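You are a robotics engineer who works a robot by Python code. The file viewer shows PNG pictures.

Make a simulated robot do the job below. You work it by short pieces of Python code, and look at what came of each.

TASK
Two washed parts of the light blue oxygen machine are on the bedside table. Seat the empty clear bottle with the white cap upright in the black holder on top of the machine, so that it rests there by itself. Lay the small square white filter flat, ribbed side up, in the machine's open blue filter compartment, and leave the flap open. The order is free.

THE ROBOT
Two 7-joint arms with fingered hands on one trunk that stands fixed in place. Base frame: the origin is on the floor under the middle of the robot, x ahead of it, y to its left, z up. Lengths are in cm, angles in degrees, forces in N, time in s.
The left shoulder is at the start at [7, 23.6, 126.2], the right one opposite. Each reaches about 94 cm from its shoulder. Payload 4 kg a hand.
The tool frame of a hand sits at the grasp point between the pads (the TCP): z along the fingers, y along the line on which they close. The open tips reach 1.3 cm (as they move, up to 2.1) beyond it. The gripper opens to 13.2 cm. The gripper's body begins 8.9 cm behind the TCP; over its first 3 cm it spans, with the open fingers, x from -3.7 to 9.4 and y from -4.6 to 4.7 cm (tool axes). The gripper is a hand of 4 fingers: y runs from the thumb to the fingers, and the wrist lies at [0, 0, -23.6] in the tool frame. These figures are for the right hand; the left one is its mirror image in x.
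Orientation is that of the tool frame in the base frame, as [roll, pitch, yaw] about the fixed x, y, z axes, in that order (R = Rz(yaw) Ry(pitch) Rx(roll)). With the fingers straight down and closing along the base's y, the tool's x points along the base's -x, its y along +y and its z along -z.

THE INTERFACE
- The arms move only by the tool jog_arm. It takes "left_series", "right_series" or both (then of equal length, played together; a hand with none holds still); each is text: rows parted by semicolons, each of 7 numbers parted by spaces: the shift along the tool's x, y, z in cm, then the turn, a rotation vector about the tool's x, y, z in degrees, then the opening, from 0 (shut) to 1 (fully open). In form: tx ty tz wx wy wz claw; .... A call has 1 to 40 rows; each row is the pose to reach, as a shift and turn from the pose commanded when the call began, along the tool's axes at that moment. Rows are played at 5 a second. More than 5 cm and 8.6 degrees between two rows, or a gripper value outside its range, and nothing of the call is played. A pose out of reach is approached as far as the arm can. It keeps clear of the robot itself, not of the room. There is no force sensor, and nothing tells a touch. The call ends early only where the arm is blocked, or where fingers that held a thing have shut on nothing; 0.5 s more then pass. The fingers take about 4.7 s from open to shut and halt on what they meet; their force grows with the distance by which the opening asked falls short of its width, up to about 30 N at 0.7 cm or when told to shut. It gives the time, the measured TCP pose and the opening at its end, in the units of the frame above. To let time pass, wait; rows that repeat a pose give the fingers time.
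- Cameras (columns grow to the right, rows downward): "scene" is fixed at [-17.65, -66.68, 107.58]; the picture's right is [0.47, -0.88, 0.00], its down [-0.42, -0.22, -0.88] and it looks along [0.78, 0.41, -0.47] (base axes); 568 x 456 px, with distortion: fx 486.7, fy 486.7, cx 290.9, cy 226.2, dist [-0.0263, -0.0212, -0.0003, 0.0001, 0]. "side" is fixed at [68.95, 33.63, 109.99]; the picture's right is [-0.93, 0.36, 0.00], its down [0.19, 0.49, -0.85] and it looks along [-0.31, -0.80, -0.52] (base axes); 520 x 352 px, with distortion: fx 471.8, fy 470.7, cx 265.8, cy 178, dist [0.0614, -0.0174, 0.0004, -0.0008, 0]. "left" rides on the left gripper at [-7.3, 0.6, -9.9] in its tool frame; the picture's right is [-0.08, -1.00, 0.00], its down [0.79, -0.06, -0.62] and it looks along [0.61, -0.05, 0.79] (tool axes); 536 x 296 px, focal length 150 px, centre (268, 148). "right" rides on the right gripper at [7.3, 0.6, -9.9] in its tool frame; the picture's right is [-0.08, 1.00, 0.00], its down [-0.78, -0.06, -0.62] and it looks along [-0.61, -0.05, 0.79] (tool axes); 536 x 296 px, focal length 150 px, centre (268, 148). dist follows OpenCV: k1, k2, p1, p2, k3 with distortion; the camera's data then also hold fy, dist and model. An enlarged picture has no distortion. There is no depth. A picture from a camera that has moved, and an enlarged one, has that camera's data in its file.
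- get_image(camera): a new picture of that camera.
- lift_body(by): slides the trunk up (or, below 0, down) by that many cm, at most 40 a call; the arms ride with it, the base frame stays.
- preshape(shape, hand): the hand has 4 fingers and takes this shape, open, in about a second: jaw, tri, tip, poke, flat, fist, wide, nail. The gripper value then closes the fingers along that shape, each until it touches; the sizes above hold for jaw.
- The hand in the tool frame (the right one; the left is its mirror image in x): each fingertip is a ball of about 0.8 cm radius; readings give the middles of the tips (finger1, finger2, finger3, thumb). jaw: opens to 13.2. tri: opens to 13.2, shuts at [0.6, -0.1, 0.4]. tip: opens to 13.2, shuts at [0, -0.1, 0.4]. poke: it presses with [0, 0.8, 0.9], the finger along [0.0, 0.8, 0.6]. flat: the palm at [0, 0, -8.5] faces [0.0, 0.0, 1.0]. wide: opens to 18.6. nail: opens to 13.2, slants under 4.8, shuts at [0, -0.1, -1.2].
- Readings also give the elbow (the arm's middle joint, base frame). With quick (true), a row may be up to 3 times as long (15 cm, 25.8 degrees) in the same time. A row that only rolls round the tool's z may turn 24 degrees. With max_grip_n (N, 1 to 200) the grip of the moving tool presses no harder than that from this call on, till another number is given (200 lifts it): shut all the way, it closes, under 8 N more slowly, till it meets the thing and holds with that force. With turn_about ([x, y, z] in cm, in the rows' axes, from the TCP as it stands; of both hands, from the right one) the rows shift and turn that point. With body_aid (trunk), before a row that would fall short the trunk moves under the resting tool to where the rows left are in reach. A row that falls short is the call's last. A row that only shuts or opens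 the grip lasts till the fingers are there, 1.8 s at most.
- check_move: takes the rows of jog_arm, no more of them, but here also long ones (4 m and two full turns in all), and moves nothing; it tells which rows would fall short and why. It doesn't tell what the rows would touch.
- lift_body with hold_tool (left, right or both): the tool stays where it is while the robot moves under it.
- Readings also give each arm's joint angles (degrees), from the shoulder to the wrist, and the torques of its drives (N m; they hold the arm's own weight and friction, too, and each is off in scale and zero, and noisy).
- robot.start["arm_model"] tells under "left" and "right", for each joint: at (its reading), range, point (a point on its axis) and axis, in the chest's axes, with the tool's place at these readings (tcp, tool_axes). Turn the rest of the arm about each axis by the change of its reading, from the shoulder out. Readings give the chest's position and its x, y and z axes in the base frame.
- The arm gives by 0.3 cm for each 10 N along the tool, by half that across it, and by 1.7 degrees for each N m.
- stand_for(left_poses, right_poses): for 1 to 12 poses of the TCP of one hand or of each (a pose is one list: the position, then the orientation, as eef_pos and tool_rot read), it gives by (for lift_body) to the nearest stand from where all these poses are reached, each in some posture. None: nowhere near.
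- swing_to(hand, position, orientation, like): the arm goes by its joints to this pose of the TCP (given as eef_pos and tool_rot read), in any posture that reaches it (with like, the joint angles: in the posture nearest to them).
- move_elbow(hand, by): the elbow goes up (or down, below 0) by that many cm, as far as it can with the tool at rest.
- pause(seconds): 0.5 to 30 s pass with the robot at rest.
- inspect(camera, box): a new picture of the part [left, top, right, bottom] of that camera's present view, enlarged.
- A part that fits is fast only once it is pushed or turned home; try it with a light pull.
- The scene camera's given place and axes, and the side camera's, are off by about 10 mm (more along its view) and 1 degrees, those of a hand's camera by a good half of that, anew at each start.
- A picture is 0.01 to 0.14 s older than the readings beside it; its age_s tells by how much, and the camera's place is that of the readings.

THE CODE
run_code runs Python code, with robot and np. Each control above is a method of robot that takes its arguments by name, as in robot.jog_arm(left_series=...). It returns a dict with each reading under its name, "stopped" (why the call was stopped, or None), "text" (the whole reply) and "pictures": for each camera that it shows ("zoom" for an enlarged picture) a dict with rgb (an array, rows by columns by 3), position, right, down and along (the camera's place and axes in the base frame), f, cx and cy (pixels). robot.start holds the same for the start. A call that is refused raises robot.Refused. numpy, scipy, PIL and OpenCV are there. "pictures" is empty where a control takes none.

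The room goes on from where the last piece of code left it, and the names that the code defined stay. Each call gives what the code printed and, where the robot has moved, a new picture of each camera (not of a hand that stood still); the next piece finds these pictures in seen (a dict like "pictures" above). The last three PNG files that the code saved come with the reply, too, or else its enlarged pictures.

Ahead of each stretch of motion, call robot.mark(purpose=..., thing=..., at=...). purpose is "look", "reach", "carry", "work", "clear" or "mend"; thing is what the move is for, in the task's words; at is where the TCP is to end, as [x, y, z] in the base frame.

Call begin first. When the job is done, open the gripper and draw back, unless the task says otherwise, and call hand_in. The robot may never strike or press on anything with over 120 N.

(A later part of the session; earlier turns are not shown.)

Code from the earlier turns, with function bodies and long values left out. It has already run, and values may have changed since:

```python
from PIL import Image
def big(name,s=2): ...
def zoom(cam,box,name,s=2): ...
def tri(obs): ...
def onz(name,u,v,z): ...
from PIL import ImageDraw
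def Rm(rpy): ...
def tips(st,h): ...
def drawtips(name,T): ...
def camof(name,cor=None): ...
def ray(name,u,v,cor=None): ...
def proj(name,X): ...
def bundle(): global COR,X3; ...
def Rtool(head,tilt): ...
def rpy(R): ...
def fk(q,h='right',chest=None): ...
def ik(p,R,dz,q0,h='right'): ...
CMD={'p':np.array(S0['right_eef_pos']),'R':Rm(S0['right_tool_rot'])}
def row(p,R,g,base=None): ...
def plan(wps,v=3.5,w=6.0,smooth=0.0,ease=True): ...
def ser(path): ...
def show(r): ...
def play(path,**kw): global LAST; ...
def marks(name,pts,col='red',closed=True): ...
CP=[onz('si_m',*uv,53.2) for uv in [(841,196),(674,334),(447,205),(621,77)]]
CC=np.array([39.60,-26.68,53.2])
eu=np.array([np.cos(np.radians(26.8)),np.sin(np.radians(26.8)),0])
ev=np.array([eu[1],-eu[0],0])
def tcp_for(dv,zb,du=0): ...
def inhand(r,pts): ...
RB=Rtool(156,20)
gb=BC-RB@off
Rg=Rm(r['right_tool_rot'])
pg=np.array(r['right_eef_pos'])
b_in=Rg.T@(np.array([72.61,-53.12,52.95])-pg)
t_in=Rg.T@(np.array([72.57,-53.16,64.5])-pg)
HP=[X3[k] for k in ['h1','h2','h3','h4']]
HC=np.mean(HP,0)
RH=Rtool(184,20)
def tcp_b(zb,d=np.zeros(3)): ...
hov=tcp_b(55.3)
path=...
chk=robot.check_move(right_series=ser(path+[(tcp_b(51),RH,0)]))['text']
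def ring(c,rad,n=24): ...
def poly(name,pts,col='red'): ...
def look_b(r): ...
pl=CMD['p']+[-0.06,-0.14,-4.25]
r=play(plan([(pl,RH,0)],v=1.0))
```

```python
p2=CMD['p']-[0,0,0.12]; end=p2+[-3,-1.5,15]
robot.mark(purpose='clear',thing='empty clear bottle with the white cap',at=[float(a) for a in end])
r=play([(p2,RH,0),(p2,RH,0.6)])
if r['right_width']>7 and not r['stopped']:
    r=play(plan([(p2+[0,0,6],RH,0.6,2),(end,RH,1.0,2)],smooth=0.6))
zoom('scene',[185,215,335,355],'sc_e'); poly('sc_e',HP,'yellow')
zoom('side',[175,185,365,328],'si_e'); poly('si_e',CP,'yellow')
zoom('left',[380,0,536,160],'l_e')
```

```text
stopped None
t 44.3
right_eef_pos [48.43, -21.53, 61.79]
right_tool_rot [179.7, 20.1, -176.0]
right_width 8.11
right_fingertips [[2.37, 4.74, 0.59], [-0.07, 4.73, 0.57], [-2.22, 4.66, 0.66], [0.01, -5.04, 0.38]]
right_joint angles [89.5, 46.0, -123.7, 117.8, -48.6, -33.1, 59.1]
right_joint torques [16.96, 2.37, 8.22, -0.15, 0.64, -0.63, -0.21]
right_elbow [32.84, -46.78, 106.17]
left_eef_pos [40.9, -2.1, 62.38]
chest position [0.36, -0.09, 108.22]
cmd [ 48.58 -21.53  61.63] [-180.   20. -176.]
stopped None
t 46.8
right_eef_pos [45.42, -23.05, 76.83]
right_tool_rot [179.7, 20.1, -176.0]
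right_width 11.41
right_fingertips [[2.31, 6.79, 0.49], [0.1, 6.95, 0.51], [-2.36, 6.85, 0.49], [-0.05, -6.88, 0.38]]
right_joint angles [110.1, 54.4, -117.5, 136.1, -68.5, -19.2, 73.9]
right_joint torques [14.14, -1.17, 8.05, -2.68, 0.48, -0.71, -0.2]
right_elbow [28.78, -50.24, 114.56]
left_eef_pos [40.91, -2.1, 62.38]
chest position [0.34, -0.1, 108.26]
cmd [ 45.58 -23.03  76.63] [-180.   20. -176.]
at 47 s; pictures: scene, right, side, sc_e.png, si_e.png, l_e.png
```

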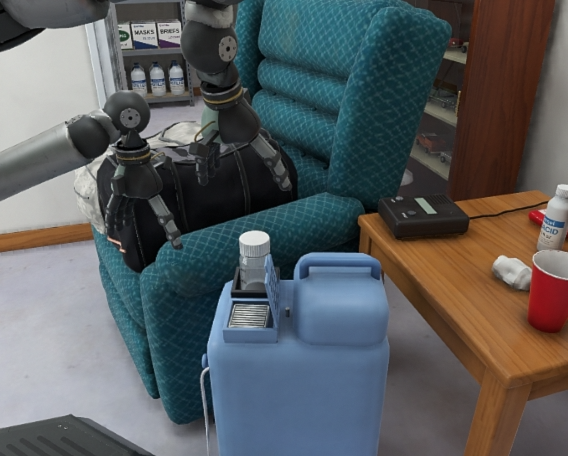

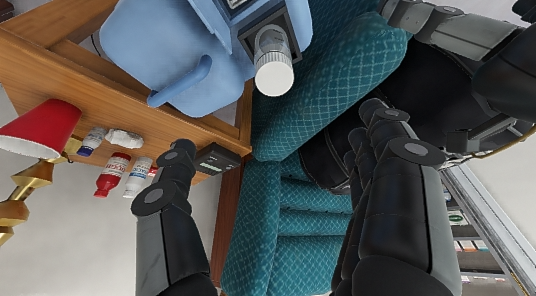

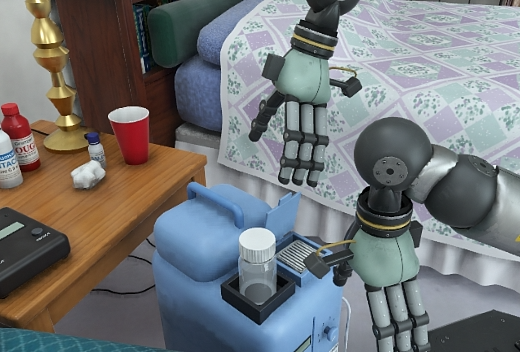

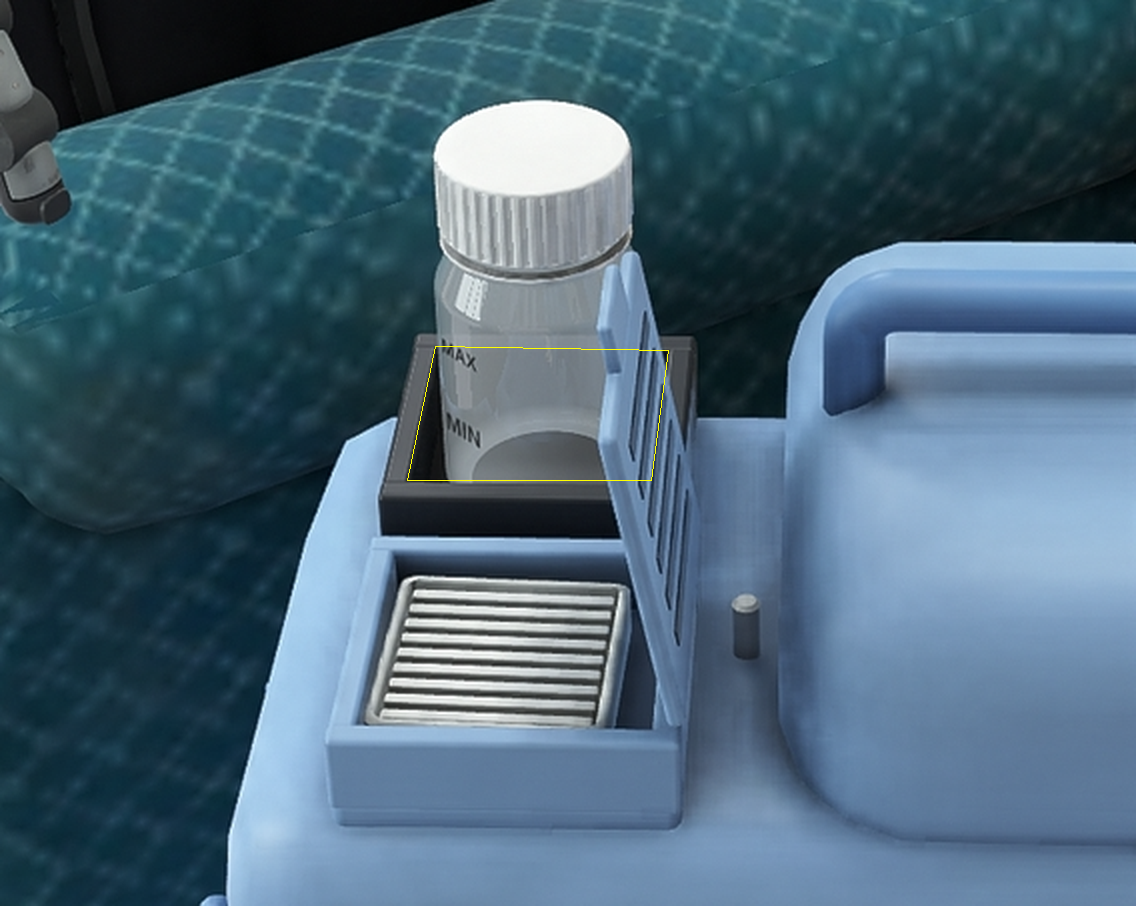

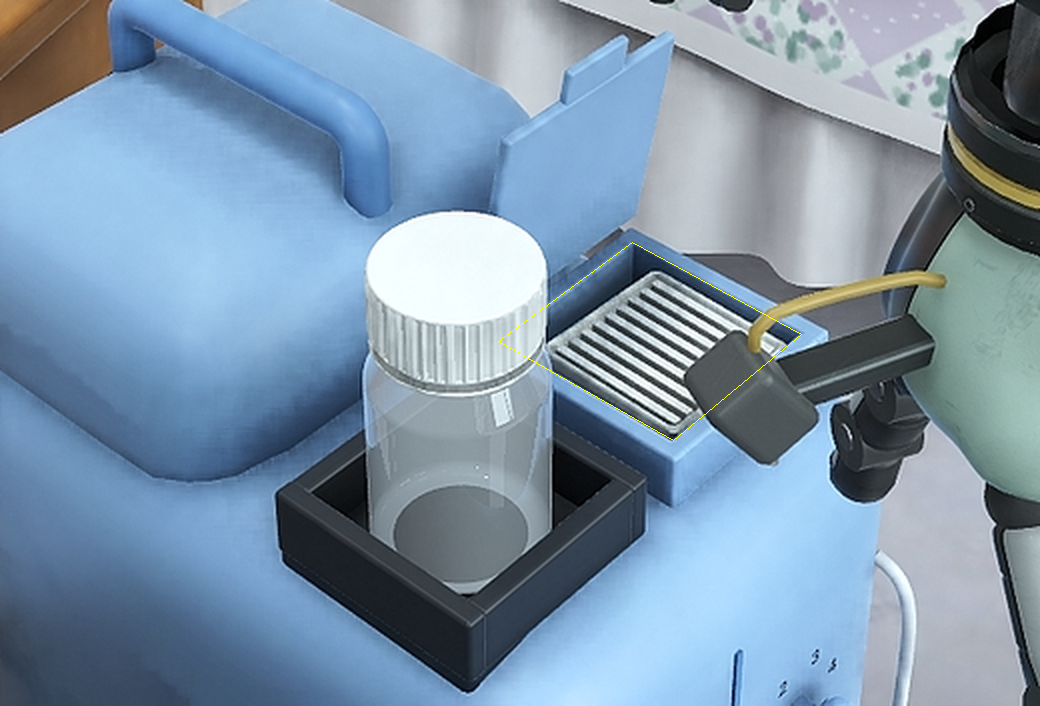

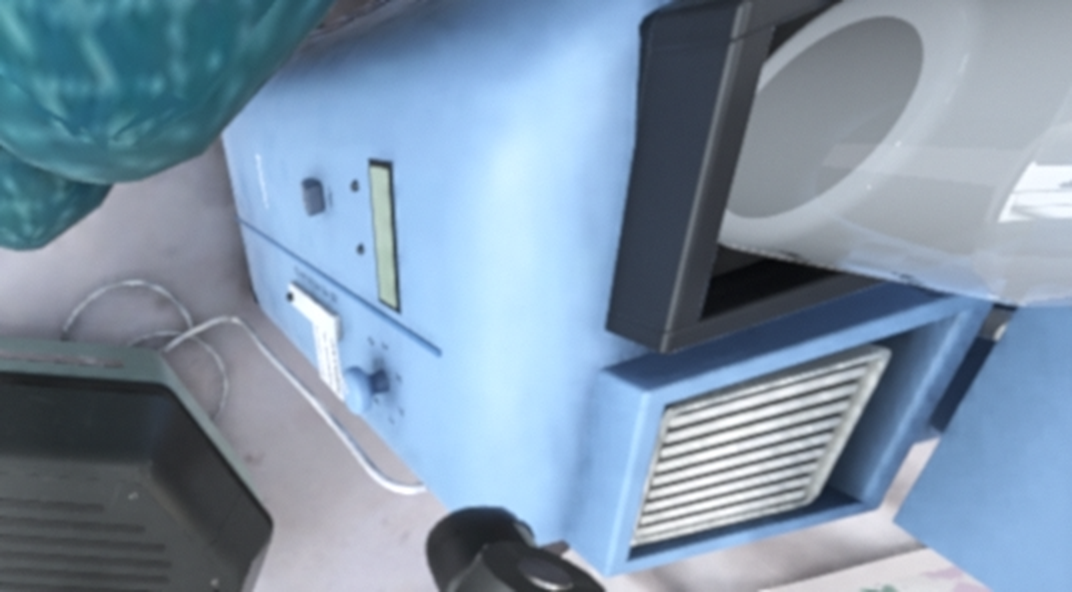

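```python
print('cap',tri([('sc_e',533,148),('si_e',456,268)]),'base',onz('si_e',461,534,51.25))
print('filter',tri([('sc_e',402,574),('si_e',678,438)]),tri([('sc_e',632,583),('si_e',544,350),('l_e',893,345)]),tri([('sc_e',612,733),('si_e',652,267),('l_e',815,502)]))
```

```text
cap (array([ 48.98, -21.78,  62.78]), [0.02, 0.02]) base [ 48.94 -21.75  51.25]
filter (array([ 40.86, -21.92,  52.82]), [0.08, 0.08]) (array([ 43.61, -27.96,  52.85]), [0.08, 0.2, 0.14]) (array([ 37.75, -30.87,  52.86]), [0.02, 0.04, 0.04])
at 47 s; pictures: none, as the robot has not moved
```

Request:
hand_in()

```text
Handed in.
```

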